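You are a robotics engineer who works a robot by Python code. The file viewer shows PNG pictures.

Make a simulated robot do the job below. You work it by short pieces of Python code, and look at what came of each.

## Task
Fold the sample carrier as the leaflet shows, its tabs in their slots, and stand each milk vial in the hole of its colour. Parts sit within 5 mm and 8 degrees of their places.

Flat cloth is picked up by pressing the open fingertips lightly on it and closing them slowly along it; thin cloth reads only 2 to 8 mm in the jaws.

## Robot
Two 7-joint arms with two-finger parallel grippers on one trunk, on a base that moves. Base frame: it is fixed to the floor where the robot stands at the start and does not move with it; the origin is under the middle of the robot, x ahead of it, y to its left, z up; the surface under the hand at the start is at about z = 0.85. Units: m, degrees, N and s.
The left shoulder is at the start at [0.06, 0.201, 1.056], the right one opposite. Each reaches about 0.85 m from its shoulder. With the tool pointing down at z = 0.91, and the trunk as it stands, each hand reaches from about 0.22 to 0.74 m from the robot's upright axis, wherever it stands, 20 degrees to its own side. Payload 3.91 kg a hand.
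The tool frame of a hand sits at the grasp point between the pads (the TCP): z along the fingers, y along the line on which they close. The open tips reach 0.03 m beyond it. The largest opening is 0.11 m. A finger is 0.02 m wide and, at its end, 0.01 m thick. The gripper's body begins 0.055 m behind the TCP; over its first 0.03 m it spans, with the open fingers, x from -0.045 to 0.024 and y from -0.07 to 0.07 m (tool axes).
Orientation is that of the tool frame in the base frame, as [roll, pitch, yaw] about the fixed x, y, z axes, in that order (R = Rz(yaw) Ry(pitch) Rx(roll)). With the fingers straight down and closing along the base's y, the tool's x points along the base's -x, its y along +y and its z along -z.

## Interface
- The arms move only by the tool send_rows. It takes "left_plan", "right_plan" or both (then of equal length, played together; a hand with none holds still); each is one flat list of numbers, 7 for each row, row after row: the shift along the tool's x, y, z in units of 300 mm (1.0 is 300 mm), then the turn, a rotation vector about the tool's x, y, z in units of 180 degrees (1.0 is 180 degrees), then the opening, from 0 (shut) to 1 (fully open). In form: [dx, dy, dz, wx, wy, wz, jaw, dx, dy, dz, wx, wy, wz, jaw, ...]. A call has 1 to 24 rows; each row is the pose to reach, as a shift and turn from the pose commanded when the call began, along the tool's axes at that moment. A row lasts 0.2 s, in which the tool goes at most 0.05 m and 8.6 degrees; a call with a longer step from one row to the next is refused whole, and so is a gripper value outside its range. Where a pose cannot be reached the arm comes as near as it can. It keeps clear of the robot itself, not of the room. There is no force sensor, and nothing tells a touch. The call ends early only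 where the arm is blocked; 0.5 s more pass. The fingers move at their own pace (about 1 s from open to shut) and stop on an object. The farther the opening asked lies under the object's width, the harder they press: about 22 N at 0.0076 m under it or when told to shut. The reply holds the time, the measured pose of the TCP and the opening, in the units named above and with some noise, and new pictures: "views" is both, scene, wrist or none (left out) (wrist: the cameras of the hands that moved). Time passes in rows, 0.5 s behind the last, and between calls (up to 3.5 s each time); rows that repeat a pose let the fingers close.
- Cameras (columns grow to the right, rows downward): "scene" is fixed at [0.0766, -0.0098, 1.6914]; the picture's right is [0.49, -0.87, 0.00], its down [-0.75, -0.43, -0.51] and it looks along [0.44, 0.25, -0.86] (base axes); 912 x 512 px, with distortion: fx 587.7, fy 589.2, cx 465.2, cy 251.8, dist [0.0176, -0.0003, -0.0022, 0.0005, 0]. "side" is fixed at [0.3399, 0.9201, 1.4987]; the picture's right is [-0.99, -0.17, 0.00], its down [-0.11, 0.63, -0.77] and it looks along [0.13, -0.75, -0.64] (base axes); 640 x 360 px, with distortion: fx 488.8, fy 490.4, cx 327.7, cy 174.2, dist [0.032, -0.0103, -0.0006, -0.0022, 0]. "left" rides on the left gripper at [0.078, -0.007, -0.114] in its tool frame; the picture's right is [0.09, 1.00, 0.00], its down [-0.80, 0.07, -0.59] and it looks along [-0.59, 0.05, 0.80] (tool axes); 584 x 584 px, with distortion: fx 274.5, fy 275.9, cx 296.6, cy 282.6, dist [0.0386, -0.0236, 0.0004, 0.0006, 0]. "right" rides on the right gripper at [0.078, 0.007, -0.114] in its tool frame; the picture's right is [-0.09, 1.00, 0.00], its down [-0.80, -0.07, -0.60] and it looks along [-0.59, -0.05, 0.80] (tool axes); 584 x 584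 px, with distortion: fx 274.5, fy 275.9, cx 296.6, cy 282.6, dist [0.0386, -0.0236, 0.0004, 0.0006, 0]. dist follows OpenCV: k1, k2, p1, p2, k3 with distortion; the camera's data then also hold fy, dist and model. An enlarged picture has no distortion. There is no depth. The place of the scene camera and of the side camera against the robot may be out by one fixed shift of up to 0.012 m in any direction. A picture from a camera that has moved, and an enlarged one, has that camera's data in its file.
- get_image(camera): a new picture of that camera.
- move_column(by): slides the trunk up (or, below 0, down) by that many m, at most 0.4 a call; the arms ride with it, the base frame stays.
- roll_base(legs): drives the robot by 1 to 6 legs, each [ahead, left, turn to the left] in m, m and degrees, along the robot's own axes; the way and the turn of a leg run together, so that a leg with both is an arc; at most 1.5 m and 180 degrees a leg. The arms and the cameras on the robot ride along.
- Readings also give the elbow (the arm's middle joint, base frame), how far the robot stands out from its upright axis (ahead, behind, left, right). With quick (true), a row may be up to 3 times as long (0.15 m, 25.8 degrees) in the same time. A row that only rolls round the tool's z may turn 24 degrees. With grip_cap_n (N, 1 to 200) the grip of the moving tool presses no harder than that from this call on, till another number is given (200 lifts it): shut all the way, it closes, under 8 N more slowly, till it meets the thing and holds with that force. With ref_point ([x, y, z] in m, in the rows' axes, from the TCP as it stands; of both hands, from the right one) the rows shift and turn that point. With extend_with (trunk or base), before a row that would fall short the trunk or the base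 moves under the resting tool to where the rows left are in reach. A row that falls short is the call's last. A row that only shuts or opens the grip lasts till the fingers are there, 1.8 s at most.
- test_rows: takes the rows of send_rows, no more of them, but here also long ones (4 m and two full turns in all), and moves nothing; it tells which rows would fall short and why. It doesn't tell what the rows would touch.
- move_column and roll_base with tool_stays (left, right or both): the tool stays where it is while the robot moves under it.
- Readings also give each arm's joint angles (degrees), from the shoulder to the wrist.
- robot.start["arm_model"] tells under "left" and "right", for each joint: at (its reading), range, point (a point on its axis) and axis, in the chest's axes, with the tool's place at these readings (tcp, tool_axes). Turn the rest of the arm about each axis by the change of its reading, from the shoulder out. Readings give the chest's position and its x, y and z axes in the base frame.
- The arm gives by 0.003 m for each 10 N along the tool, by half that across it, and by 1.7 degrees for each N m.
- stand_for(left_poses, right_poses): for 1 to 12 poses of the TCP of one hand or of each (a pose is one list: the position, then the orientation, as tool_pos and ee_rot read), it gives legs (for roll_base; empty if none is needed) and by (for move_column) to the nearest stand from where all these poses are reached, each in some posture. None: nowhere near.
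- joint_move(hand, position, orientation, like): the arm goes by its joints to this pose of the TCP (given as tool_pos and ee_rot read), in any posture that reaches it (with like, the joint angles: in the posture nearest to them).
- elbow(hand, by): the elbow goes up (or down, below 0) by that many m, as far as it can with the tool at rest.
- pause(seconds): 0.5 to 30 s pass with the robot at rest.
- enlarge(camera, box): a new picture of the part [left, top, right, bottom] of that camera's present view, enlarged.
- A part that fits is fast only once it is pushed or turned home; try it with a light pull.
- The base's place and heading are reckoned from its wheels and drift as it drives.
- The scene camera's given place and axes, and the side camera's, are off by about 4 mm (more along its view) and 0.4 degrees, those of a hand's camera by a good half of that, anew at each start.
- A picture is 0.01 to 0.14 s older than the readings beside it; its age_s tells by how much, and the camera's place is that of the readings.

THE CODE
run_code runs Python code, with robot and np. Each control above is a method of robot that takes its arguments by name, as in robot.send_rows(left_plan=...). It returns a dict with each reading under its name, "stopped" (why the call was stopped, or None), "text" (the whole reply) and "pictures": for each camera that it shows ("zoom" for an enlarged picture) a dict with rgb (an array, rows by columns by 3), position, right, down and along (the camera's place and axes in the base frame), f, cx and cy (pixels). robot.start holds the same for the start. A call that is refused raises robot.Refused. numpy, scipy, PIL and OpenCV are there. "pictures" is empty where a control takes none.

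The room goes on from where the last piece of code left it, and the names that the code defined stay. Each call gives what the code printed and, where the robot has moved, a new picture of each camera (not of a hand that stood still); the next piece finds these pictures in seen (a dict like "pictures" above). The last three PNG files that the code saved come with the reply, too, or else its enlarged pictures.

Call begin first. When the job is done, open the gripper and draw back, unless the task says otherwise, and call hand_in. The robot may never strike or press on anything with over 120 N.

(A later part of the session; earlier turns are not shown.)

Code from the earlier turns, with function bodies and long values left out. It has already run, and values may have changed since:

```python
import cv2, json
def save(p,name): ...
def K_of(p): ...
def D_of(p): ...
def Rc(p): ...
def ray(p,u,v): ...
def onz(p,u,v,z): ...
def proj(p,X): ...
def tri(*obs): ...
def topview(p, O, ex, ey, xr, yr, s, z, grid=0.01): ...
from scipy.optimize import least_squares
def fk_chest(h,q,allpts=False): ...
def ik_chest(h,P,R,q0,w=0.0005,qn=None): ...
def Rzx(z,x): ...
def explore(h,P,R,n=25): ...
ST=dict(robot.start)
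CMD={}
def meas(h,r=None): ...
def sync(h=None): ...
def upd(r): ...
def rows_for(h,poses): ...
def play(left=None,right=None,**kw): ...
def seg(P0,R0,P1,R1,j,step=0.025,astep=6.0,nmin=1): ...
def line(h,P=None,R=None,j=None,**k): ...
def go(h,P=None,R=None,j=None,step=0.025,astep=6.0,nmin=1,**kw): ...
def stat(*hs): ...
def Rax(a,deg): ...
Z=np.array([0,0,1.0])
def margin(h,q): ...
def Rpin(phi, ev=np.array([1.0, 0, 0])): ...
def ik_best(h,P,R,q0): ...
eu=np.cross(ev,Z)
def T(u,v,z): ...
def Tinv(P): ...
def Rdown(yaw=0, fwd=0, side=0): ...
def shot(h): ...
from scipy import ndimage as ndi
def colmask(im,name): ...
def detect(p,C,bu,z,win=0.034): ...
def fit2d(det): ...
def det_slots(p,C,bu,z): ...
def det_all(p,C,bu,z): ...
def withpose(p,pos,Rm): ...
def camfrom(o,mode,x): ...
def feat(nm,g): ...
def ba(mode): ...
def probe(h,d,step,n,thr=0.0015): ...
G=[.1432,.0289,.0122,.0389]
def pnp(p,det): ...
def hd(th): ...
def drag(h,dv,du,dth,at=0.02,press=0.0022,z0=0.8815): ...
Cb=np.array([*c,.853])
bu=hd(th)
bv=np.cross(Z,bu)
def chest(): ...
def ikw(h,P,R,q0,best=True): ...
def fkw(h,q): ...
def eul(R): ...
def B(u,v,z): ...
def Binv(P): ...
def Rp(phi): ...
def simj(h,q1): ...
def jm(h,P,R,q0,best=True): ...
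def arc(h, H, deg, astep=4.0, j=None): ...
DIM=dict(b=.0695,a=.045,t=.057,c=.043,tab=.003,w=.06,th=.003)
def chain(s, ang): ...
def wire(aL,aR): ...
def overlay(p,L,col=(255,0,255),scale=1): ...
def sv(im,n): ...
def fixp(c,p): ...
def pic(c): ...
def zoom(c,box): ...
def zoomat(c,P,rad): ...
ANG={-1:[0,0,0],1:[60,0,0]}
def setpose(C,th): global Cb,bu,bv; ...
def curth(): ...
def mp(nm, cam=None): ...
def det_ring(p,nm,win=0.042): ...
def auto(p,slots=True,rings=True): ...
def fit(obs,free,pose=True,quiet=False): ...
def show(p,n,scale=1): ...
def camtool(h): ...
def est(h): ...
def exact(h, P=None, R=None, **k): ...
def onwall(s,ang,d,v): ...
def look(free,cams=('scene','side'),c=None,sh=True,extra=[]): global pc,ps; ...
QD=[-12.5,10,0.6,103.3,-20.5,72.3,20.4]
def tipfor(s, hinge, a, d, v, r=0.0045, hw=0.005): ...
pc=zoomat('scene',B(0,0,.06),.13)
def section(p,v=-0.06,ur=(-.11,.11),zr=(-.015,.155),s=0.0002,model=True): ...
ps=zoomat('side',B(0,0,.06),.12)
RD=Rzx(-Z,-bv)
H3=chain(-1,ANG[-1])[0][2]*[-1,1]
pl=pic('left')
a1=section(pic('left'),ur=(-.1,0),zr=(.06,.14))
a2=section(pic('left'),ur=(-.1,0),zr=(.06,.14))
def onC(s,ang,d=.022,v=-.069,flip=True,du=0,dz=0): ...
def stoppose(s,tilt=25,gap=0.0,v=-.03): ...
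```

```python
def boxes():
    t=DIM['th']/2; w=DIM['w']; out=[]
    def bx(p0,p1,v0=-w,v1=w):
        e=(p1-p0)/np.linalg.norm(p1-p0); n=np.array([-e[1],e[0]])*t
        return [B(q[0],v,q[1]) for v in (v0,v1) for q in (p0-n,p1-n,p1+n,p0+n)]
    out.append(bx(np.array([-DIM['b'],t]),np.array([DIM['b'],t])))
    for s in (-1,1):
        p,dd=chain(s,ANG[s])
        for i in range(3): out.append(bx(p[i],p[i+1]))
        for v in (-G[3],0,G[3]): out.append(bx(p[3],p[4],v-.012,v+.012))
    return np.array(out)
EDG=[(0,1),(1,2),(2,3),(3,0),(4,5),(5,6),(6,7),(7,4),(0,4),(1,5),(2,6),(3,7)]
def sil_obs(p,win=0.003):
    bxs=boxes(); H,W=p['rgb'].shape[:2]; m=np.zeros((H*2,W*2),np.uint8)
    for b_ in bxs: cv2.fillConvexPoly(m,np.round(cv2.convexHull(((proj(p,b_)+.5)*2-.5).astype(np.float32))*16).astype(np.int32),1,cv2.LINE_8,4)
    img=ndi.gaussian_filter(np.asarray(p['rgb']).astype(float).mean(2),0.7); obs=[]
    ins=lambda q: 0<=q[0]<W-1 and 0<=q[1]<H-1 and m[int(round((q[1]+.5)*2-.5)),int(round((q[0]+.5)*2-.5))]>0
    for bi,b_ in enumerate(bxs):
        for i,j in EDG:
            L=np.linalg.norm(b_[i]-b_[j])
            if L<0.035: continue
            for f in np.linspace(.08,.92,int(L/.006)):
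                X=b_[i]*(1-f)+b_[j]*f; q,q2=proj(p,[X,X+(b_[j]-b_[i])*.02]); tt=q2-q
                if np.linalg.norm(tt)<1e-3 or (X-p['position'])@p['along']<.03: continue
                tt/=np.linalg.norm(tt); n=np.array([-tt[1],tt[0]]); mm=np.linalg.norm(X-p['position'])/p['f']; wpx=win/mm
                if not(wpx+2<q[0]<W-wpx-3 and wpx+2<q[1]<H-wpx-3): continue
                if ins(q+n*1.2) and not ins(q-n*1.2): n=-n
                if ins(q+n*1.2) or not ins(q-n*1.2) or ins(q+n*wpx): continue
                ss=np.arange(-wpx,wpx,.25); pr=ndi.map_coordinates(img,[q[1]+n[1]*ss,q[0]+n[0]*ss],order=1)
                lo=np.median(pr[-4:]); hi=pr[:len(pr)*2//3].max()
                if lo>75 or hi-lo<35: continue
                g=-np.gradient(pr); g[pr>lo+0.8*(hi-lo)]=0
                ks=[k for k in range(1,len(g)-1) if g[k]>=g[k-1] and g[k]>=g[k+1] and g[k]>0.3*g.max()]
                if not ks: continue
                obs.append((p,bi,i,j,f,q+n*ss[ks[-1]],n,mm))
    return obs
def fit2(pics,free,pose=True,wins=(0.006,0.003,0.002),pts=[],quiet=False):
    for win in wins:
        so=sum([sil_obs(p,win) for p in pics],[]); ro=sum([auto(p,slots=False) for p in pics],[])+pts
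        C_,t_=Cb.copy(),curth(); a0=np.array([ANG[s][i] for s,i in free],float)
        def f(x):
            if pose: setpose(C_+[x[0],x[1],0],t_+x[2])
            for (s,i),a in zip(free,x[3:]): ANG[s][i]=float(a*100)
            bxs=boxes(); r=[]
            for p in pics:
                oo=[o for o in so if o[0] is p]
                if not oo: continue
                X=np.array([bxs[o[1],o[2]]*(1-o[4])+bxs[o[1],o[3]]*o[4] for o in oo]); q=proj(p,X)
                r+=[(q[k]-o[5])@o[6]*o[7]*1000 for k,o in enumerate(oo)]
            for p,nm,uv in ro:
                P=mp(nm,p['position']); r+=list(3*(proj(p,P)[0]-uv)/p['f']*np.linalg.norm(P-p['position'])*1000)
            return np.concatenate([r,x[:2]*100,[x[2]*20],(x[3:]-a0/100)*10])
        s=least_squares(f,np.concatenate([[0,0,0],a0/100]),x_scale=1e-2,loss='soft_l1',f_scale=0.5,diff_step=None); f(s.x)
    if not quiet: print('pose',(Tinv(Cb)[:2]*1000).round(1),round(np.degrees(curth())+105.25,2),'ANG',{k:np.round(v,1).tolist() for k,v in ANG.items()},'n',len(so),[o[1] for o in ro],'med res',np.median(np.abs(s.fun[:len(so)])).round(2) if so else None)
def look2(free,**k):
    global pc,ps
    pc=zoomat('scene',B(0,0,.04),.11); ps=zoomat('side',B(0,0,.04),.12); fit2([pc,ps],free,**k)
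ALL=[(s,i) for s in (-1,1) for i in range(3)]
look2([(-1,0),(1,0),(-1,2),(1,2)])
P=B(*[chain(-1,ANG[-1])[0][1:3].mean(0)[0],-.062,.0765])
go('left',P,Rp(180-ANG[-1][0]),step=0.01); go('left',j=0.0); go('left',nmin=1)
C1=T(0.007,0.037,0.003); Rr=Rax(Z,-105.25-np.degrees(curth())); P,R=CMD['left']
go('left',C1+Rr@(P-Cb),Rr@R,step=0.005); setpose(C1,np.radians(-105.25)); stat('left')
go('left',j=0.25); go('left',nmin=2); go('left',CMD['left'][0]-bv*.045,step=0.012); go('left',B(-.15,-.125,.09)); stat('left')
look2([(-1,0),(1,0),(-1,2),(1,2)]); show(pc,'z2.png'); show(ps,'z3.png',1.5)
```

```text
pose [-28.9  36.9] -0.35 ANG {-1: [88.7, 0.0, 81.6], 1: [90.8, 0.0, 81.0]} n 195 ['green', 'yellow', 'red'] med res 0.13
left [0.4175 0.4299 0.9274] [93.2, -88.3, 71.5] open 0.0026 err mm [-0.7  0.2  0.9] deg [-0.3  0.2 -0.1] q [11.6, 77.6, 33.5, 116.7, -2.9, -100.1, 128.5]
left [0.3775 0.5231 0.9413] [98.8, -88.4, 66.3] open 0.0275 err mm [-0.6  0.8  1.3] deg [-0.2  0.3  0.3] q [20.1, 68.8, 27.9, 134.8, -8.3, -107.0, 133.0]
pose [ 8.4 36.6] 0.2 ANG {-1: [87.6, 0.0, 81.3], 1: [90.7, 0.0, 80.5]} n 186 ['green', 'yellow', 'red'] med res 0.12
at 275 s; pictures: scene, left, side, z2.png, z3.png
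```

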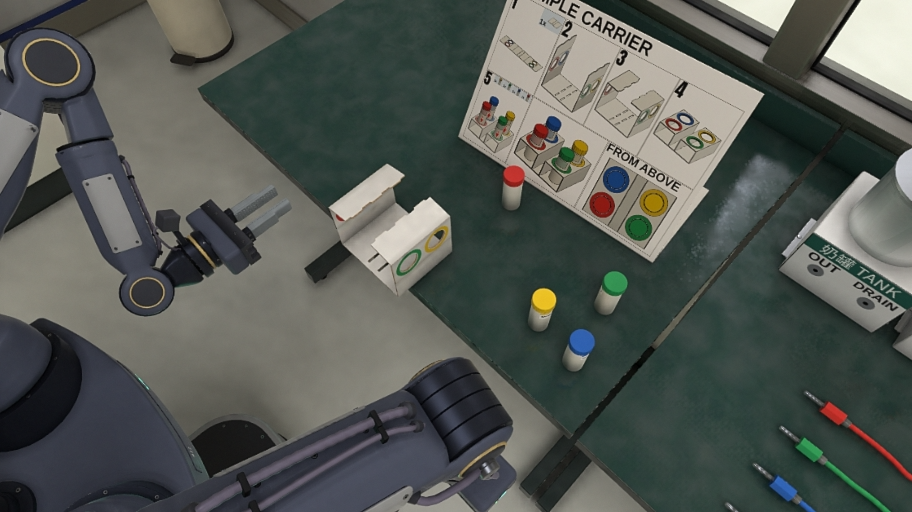

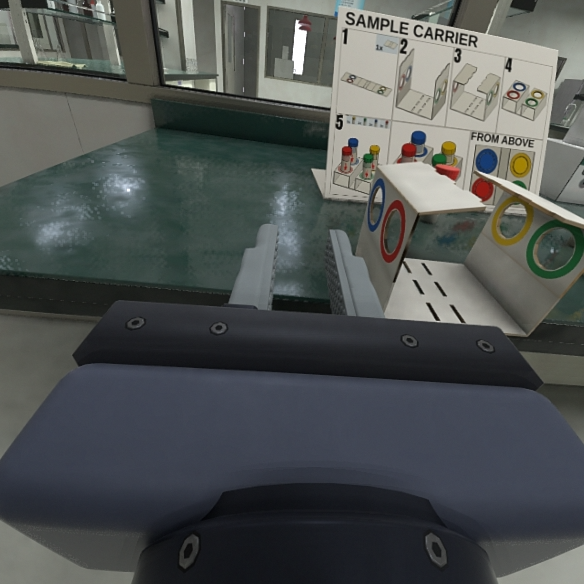

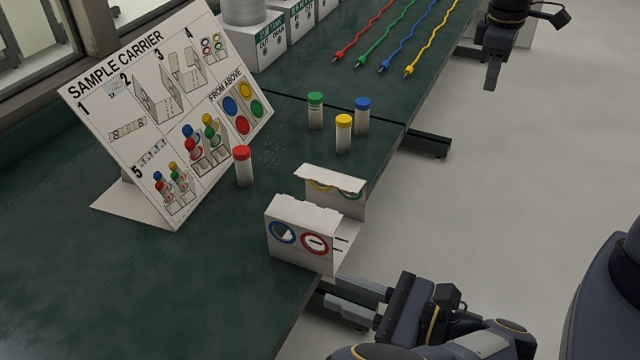

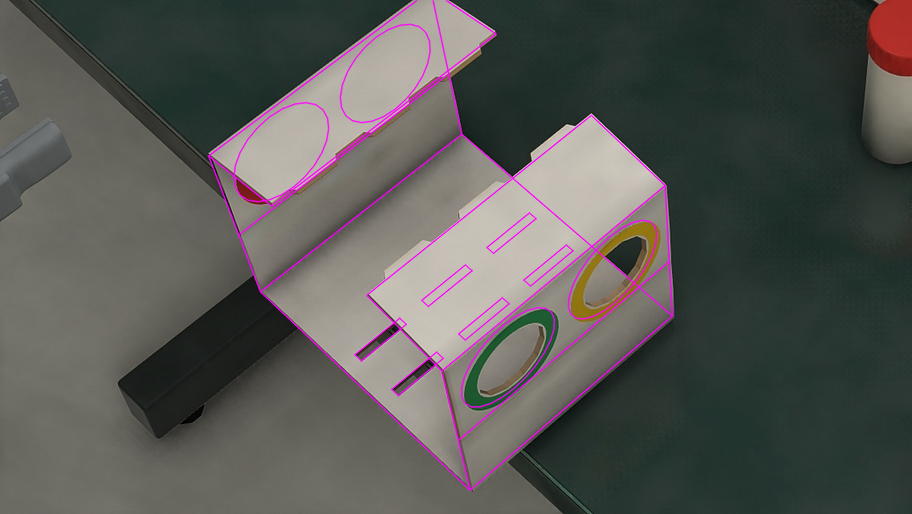

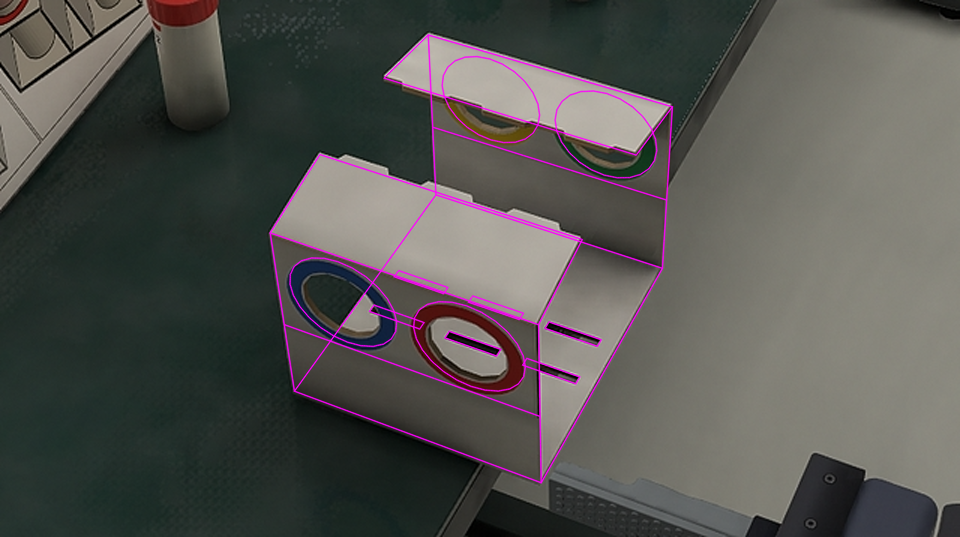

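```python
go('left',T(-.25,-.103,.14),Rp(0),j=0.0); stat('left')
jm('left',T(-0.25,-0.16,0.22),Rdown(),QD,False)
go('right',T(0.27,-0.16,0.22),Rdown())
q,e=ikw('right',T(.24,-.103,.15),Rp(180),[56.5,45.1,38.6,142.3,-25.1,-78.5,46.4],False); simj('right',q)
jm('right',T(.24,-.103,.15),Rp(180),[56.5,45.1,38.6,142.3,-25.1,-78.5,46.4],False)
P,R=onC(-1,ANG[-1],v=-.11)
print(Binv(P)); print(robot.test_rows(right_plan=rows_for('right',[(B(.1,-.125,.12),Rp(185),.25),(P,R,.25),(onC(-1,ANG[-1])[0],R,.25)]+[(*onC(-1,[90,a,90]),0) for a in (20,45,70,90)]))['text'])
```

```text
left [0.3929 0.6288 0.9889] [-90.2, -0.4, -105.2] open 0.0 err mm [ 1.1 -0.7 -1.1] deg [-0.3  0.3 -0.1] q [6.4, 42.7, -8.8, 143.1, -12.6, -96.7, 75.0]
wanted [ -9.  10.  -2. 104. -21.  70.  15.]
left [0.3376 0.645  1.0707] [179.8, 0.1, 165.0] open 0.0 err mm [0.8 0.5 0.7] deg [ 0.2 -0.1  0.3] q [-7.3, 9.5, 0.6, 104.1, -21.4, 70.4, 16.2]
  tip [ 0.269 -0.163  0.191] wrist [ 0.269 -0.164  0.426] elbow [ 0.293 -0.458  0.529]
  tip [ 0.255 -0.123  0.14 ] wrist [ 0.266 -0.16   0.372] elbow [ 0.3   -0.431  0.522]
  tip [ 0.236 -0.092  0.098] wrist [ 0.265 -0.165  0.32 ] elbow [ 0.312 -0.408  0.51 ]
  tip [ 0.215 -0.07   0.069] wrist [ 0.264 -0.178  0.272] elbow [ 0.328 -0.387  0.495]
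  tip [ 0.197 -0.055  0.056] wrist [ 0.262 -0.198  0.232] elbow [ 0.349 -0.372  0.475]
  tip [ 0.185 -0.047  0.061] wrist [ 0.258 -0.223  0.199] elbow [ 0.373 -0.362  0.453]
  tip [ 0.186 -0.045  0.081] wrist [ 0.253 -0.25   0.174] elbow [ 0.398 -0.359  0.428]
  tip [ 0.204 -0.053  0.113] wrist [ 0.247 -0.279  0.158] elbow [ 0.424 -0.363  0.401]
  tip [ 0.24  -0.073  0.15 ] wrist [ 0.241 -0.308  0.15 ] elbow [ 0.449 -0.375  0.373]
wanted [ 57.  45.  39. 142. -25. -78.  47.]
right [0.2635 0.1567 1.0006] [90.1, 0.4, 75.0] open 0.0004 err mm [ 0.6 -0.   0.6] deg [-0.4  0.2  0.1] q [56.5, 43.5, 37.8, 142.3, -25.3, -77.9, 47.5]
[-0.0521 -0.11    0.1076]
every row is in reach
at 288 s; pictures: scene, right, left, side
```

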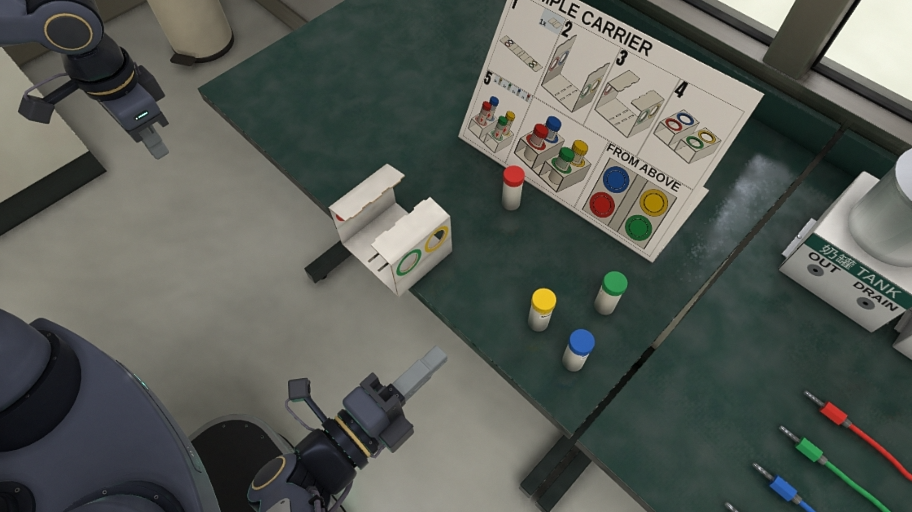

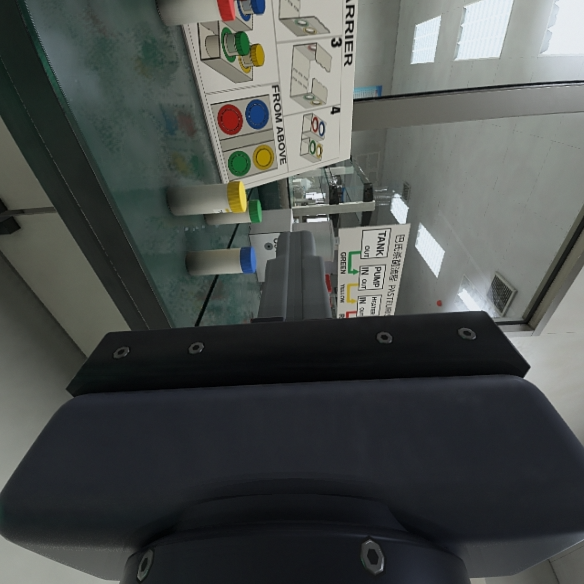

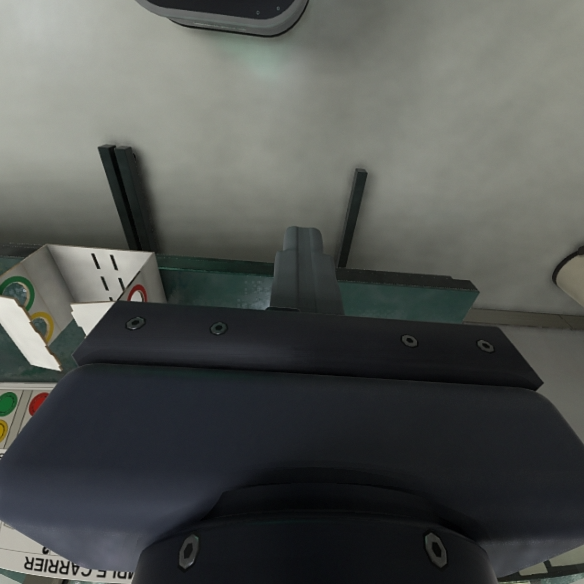

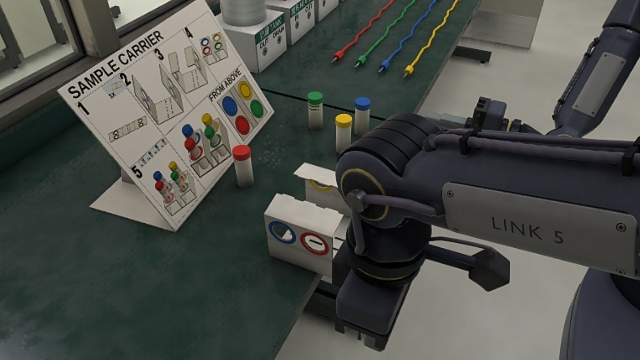

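```python
go('right',B(.1,-.125,.12),Rp(185),j=0.22); stat('right')
P,R=onC(-1,ANG[-1],v=-.105); exact('right',P,R,step=0.02); stat('right'); print(Tinv(ST['right_elbow']))
save(zoom('right',[200,130,400,330]),'z1.png')
go('left',T(-0.22,0.0,0.20),Rax(Z,90)@Rdown()); stat('left')
look2([(-1,0),(1,0),(-1,2),(1,2)]); show(pc,'z2.png'); show(ps,'z3.png',1.5)
```

```text
right [0.3142 0.2816 0.9706] [90.1, 5.0, 74.8] open 0.0236 err mm [2.3 2.3 0.6] deg [ 0.   0.1 -0.2] q [29.0, 67.7, 38.8, 136.9, -10.1, -101.7, 26.8]
right offset taken out [-1.8  0.8  0.5]
right [0.371  0.4224 0.9567] [90.0, 10.8, 74.8] open 0.0236 err mm [ 0.3  1.4 -0.9] deg [ 0.2 -0.1 -0.1] q [4.9, 83.6, 44.3, 118.1, 0.8, -109.9, 15.5]
[ 0.2189 -0.1656  0.2371]
left [0.4838 0.5742 1.0493] [179.9, 0.1, -105.0] open 0.0 err mm [ 0.5  0.7 -0.7] deg [0.1 0.1 0.3] q [-17.0, 38.0, -15.9, 69.7, -10.9, 75.2, 97.7]
pose [ 8.4 36.7] 0.17 ANG {-1: [87.6, 0.0, 81.2], 1: [90.8, 0.0, 80.5]} n 133 ['green', 'yellow'] med res 0.11
at 297 s; pictures: scene, right, left, side, z1.png, z2.png, z3.png
```

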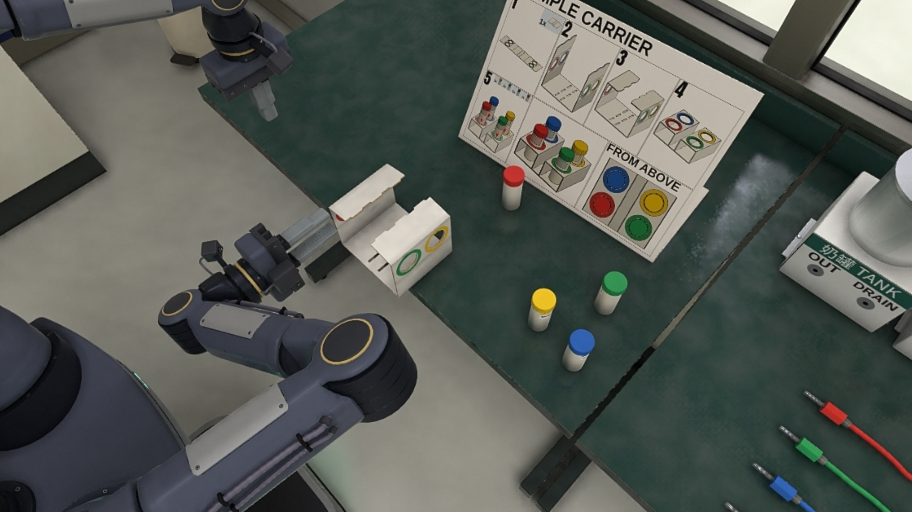

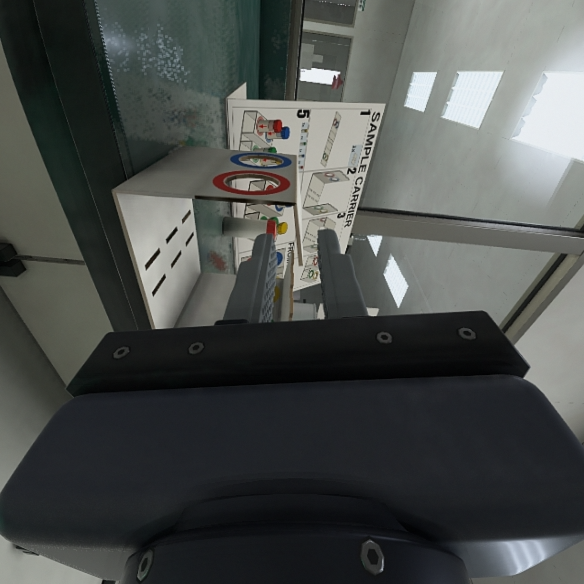

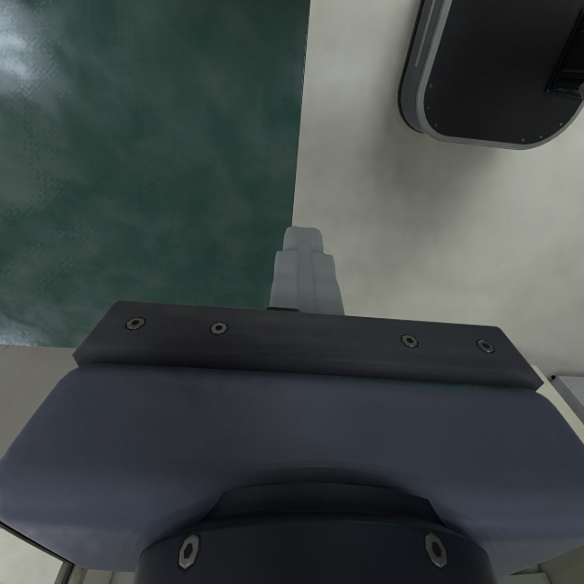

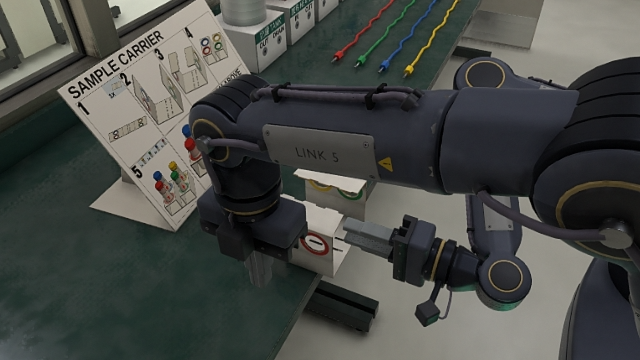

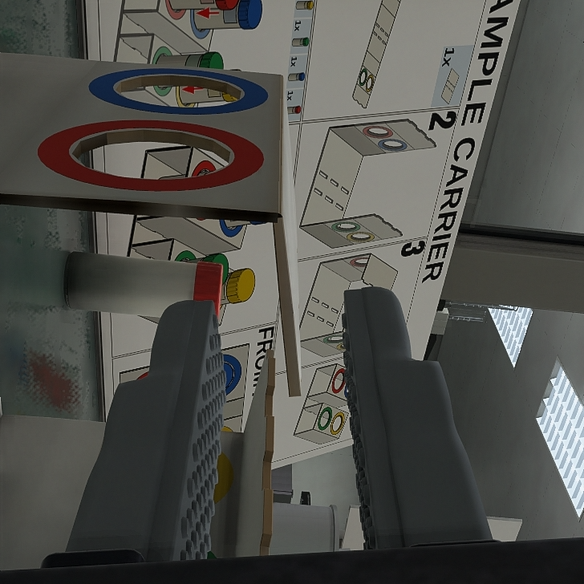

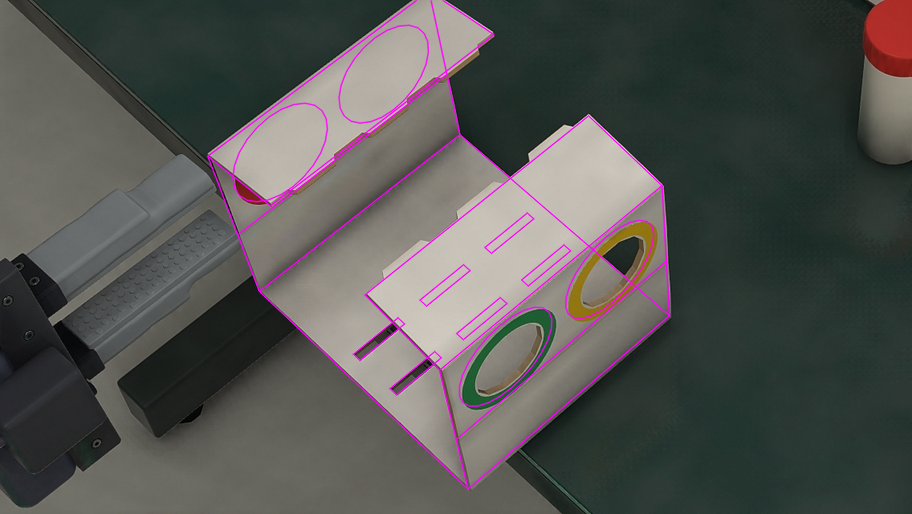

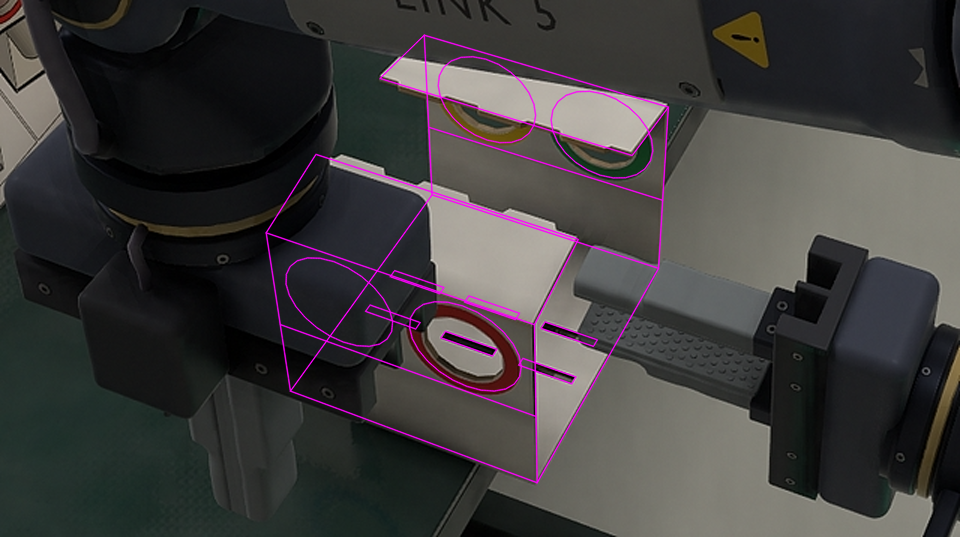

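```python
P,R=onC(-1,ANG[-1]); go('right',P,R,step=0.008); exact('right'); go('right',j=0.0); go('right',nmin=1); stat('right')
P,R=stoppose(-1,gap=0.02); go('left',P+Z*.10-bu*.04,R); go('left',P+Z*.012,R,step=0.015); exact('left'); 
P,R=stoppose(-1,gap=0.004); go('left',P,R,step=0.005); stat('left')
look2([(-1,0),(-1,1),(-1,2)]); 
pl=pic('left'); show(pl,'z1.png',1.7); pr=pic('right'); sv(section(pr,ur=(-.13,.09)),'z2.png'); show(ps,'z3.png',1.5)
```

```text
right offset taken out [ 1.2 -1.4  1.1]
right [0.4072 0.411  0.9581] [90.0, 10.8, 74.8] open 0.0018 err mm [ 1.7 -0.7  0.4] deg [ 0.4 -0.1 -0.1] q [6.4, 82.2, 44.9, 113.1, 0.7, -102.9, 14.9]
left offset taken out [ 1.8 -0.6 -0.1]
left [0.4534 0.4442 0.8829] [-180.0, -25.0, -105.3] open 0.0 err mm [-1.2  0.1 -0.8] deg [-0.  -0.  -0.2] q [-7.9, 53.7, -3.9, 77.9, 10.9, 48.2, 88.5]
pose [ 8.2 37. ] 0.08 ANG {-1: [79.3, 14.8, 75.0], 1: [90.8, 0.0, 80.5]} n 152 ['green', 'yellow'] med res 0.17
at 306 s; pictures: scene, right, left, side, z1.png, z2.png, z3.png
```

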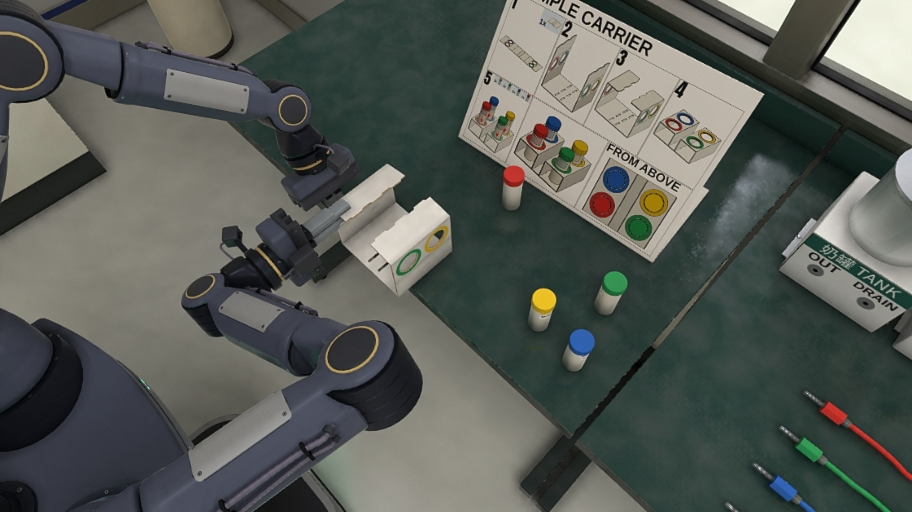

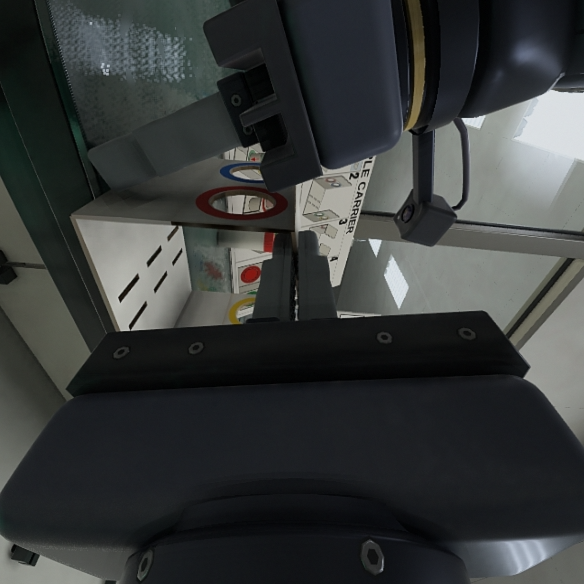

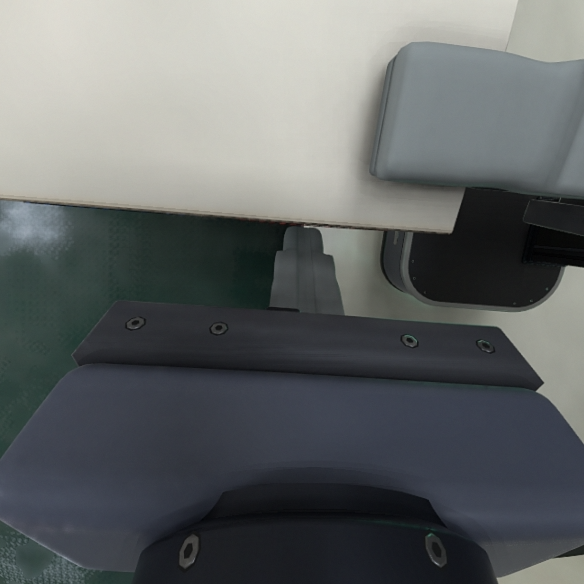

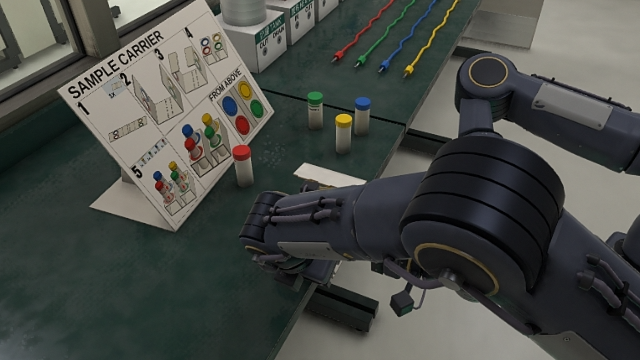

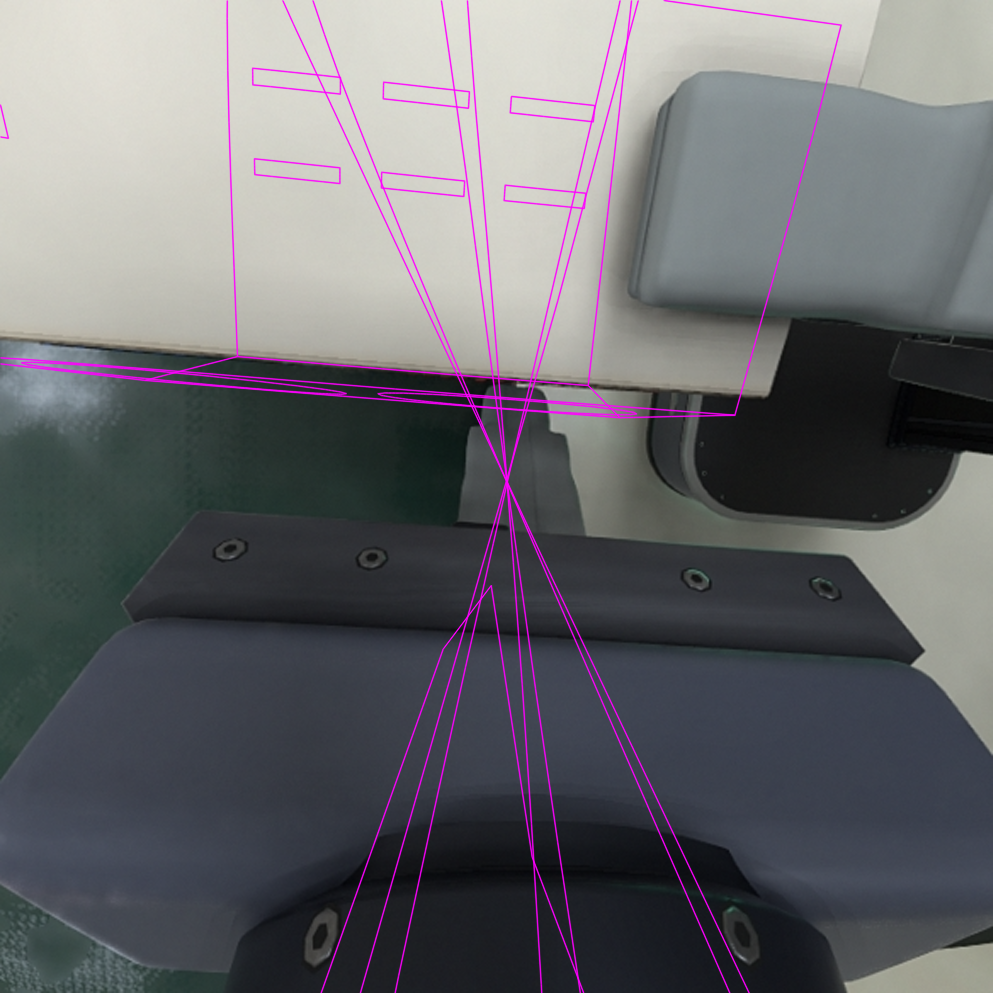

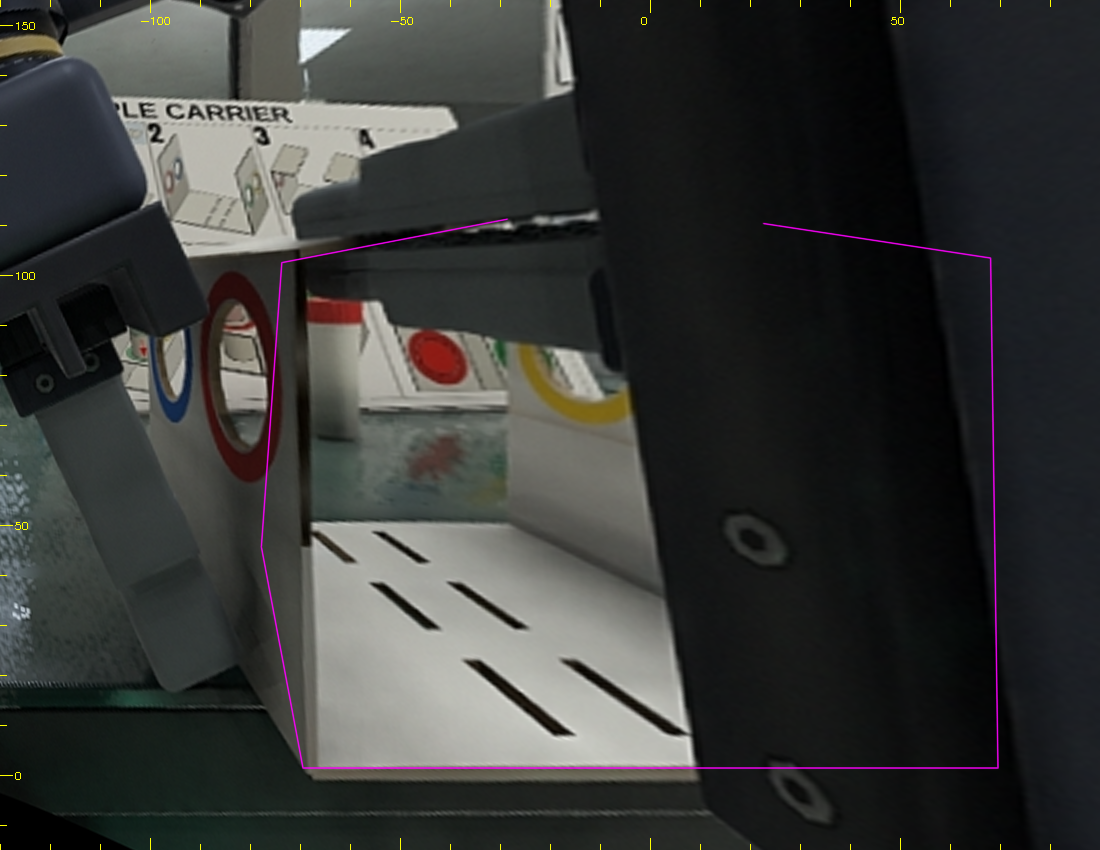

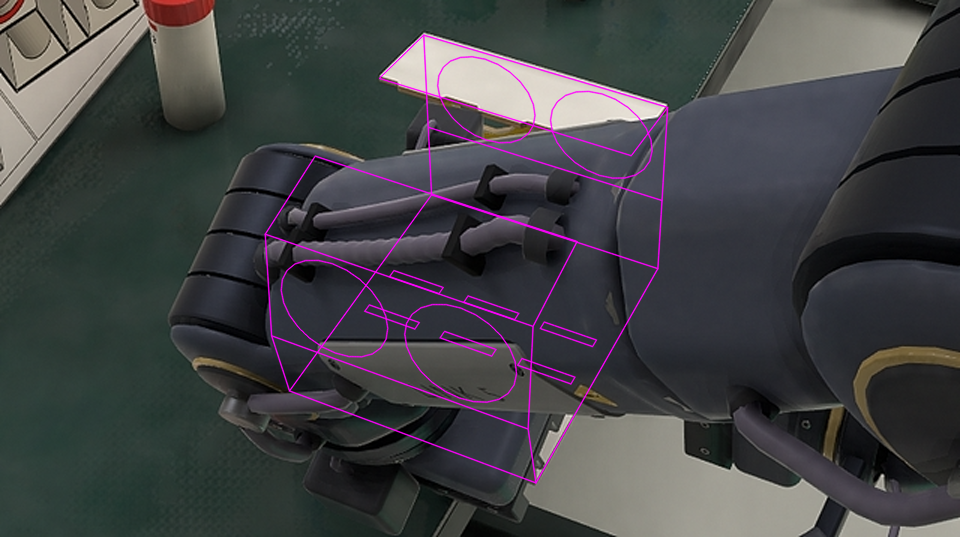

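```python
ANG[-1]=[87.6,0,81.2]; setpose(T(.0084,.0367,.003),np.radians(-105.25+.17))
P,R=stoppose(-1,gap=0.0005); go('left',P,R,step=0.002)
def cpath(s,a0,a1,n,**k):
    return [(*onC(s,list(np.array(a0)+(np.array(a1)-np.array(a0))*i/n),**k),0.0) for i in range(1,n+1)]
play(right=cpath(-1,[87.6,0,81.2],[90,20,86],8)+cpath(-1,[90,20,86],[90,45,90],8)); stat()
ANG[-1]=[90,45,90]
pr=pic('right'); sv(section(pr,ur=(-.13,.09)),'z2.png'); pc=zoomat('scene',B(0,0,.04),.11); show(pc,'z1.png')
```

```text
left [0.4529 0.4416 0.8857] [179.9, -24.9, -105.2] open 0.0 err mm [-0.8  0.9  2. ] deg [ 0.1  0.1 -0.2] q [-8.4, 53.8, -4.0, 77.7, 10.8, 48.3, 88.9]
right [0.3959 0.373  0.9242] [89.4, -45.4, 75.5] open 0.002 err mm [ 0.4 -1.6  3. ] deg [ 0.3 -0.5  0.2] q [24.5, 95.1, 51.7, 115.4, -19.6, -97.7, 56.9]
at 310 s; pictures: scene, right, side, z2.png, z1.png
```

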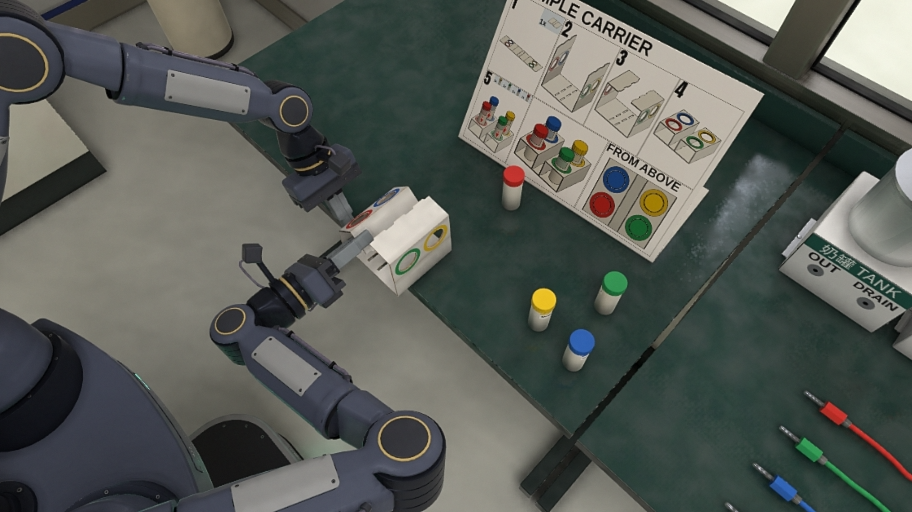

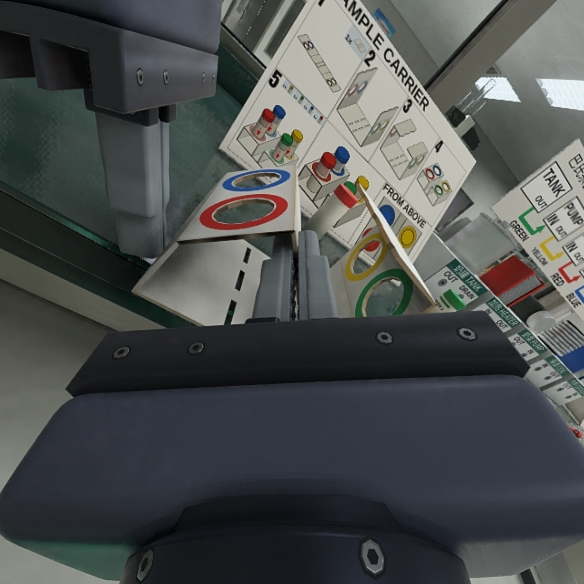

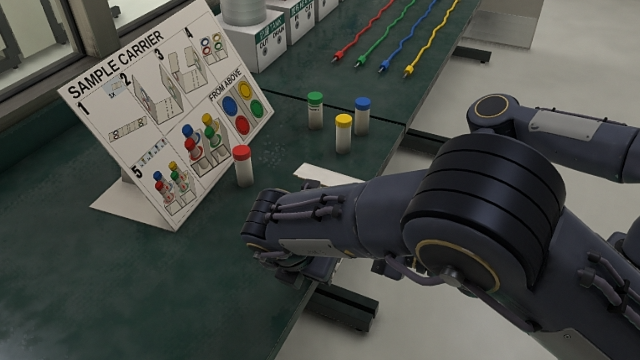

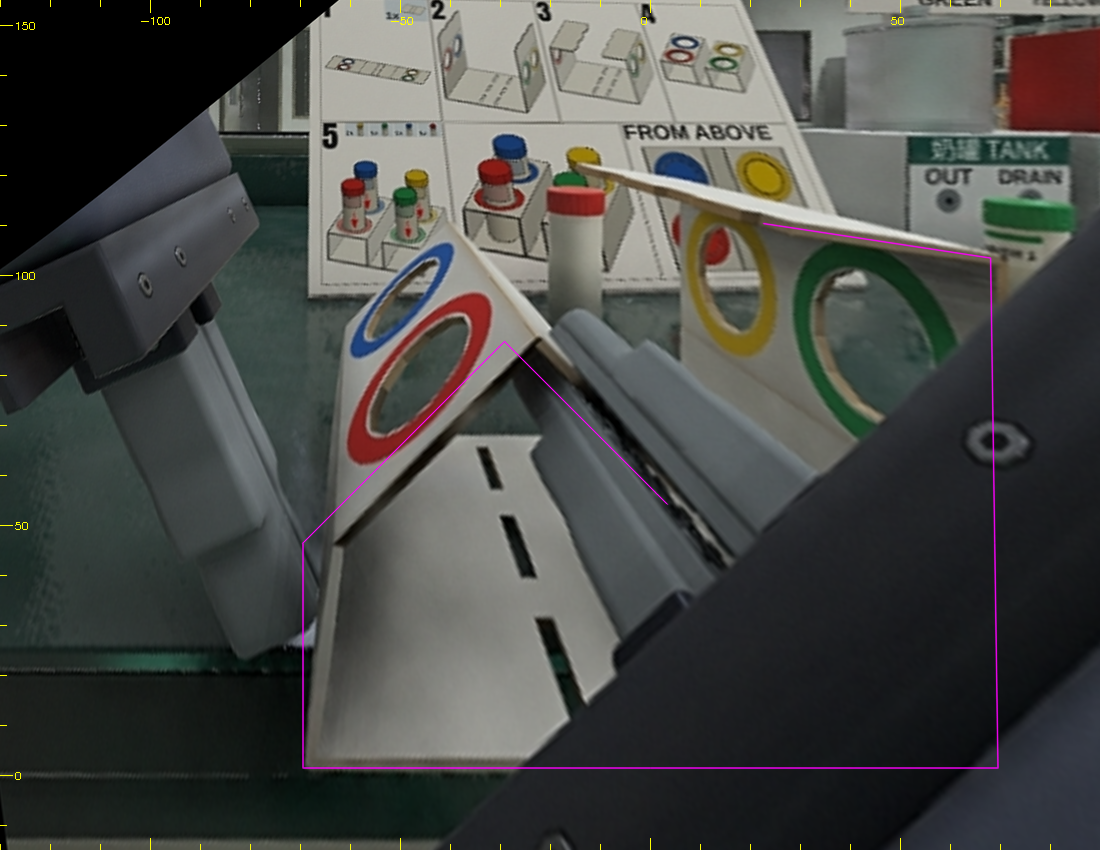

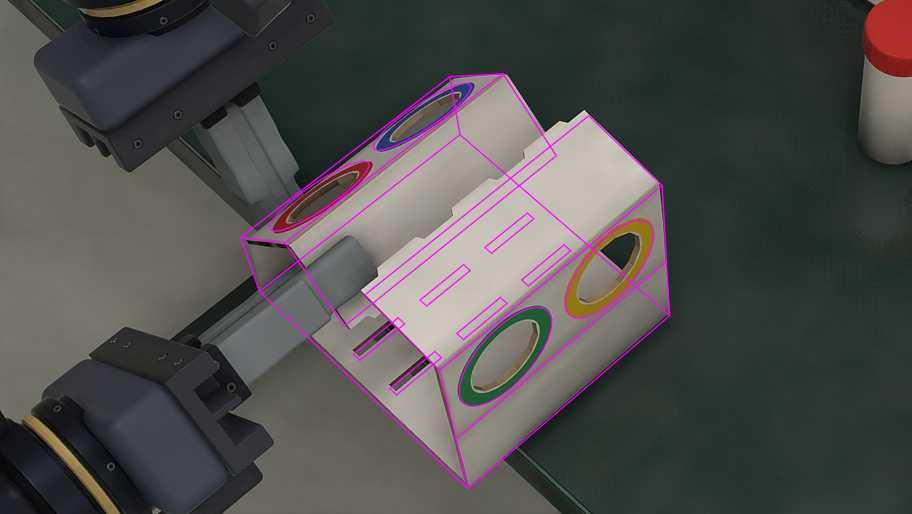

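```python
pth=cpath(-1,[90,45,90],[90,72,96],9)
pth=[(P-bu*.002*(i+1)/9,R,j) for i,(P,R,j) in enumerate(pth)]
pth+=seg(pth[-1][0],pth[-1][1],B(-.0135,-.069,.036),Rp(90),0.0,step=0.003,astep=3)
play(right=pth); stat(); print(Binv(est('right')[0])*1000)
ANG[-1]=[90.5,78,101.5]
pr=pic('right'); sv(section(pr,ur=(-.10,.09),zr=(-.015,.12)),'z1.png')
zr_=zoom('right',[245,180,345,280]); save(zr_,'z2.png')
pl=pic('left'); uv=proj(pl,B(-.0123,-.039,.003))[0]; print(uv); zl_=zoom('left',[uv[0]-170,uv[1]-100,uv[0]+70,uv[1]+140]); save(zl_,'z3.png')
```

```text
left [0.4525 0.4409 0.8858] [179.9, -24.9, -105.3] open 0.0 err mm [-1.2  0.2  2.1] deg [ 0.1  0.1 -0.3] q [-8.3, 54.1, -4.0, 77.8, 10.8, 47.9, 88.8]
right [0.3963 0.3727 0.8844] [-173.9, -89.8, -21.2] open 0.0019 err mm [ 0.8 -1.7 -1.6] deg [ 0.1  0.2 -0. ] q [30.7, 105.2, 52.4, 111.5, -29.4, -92.9, 96.8]
[-11.6579 -68.6697  32.8804]
[321.8751 119.7956]
at 313 s; pictures: scene, right, side, z1.png, z2.png, z3.png
```

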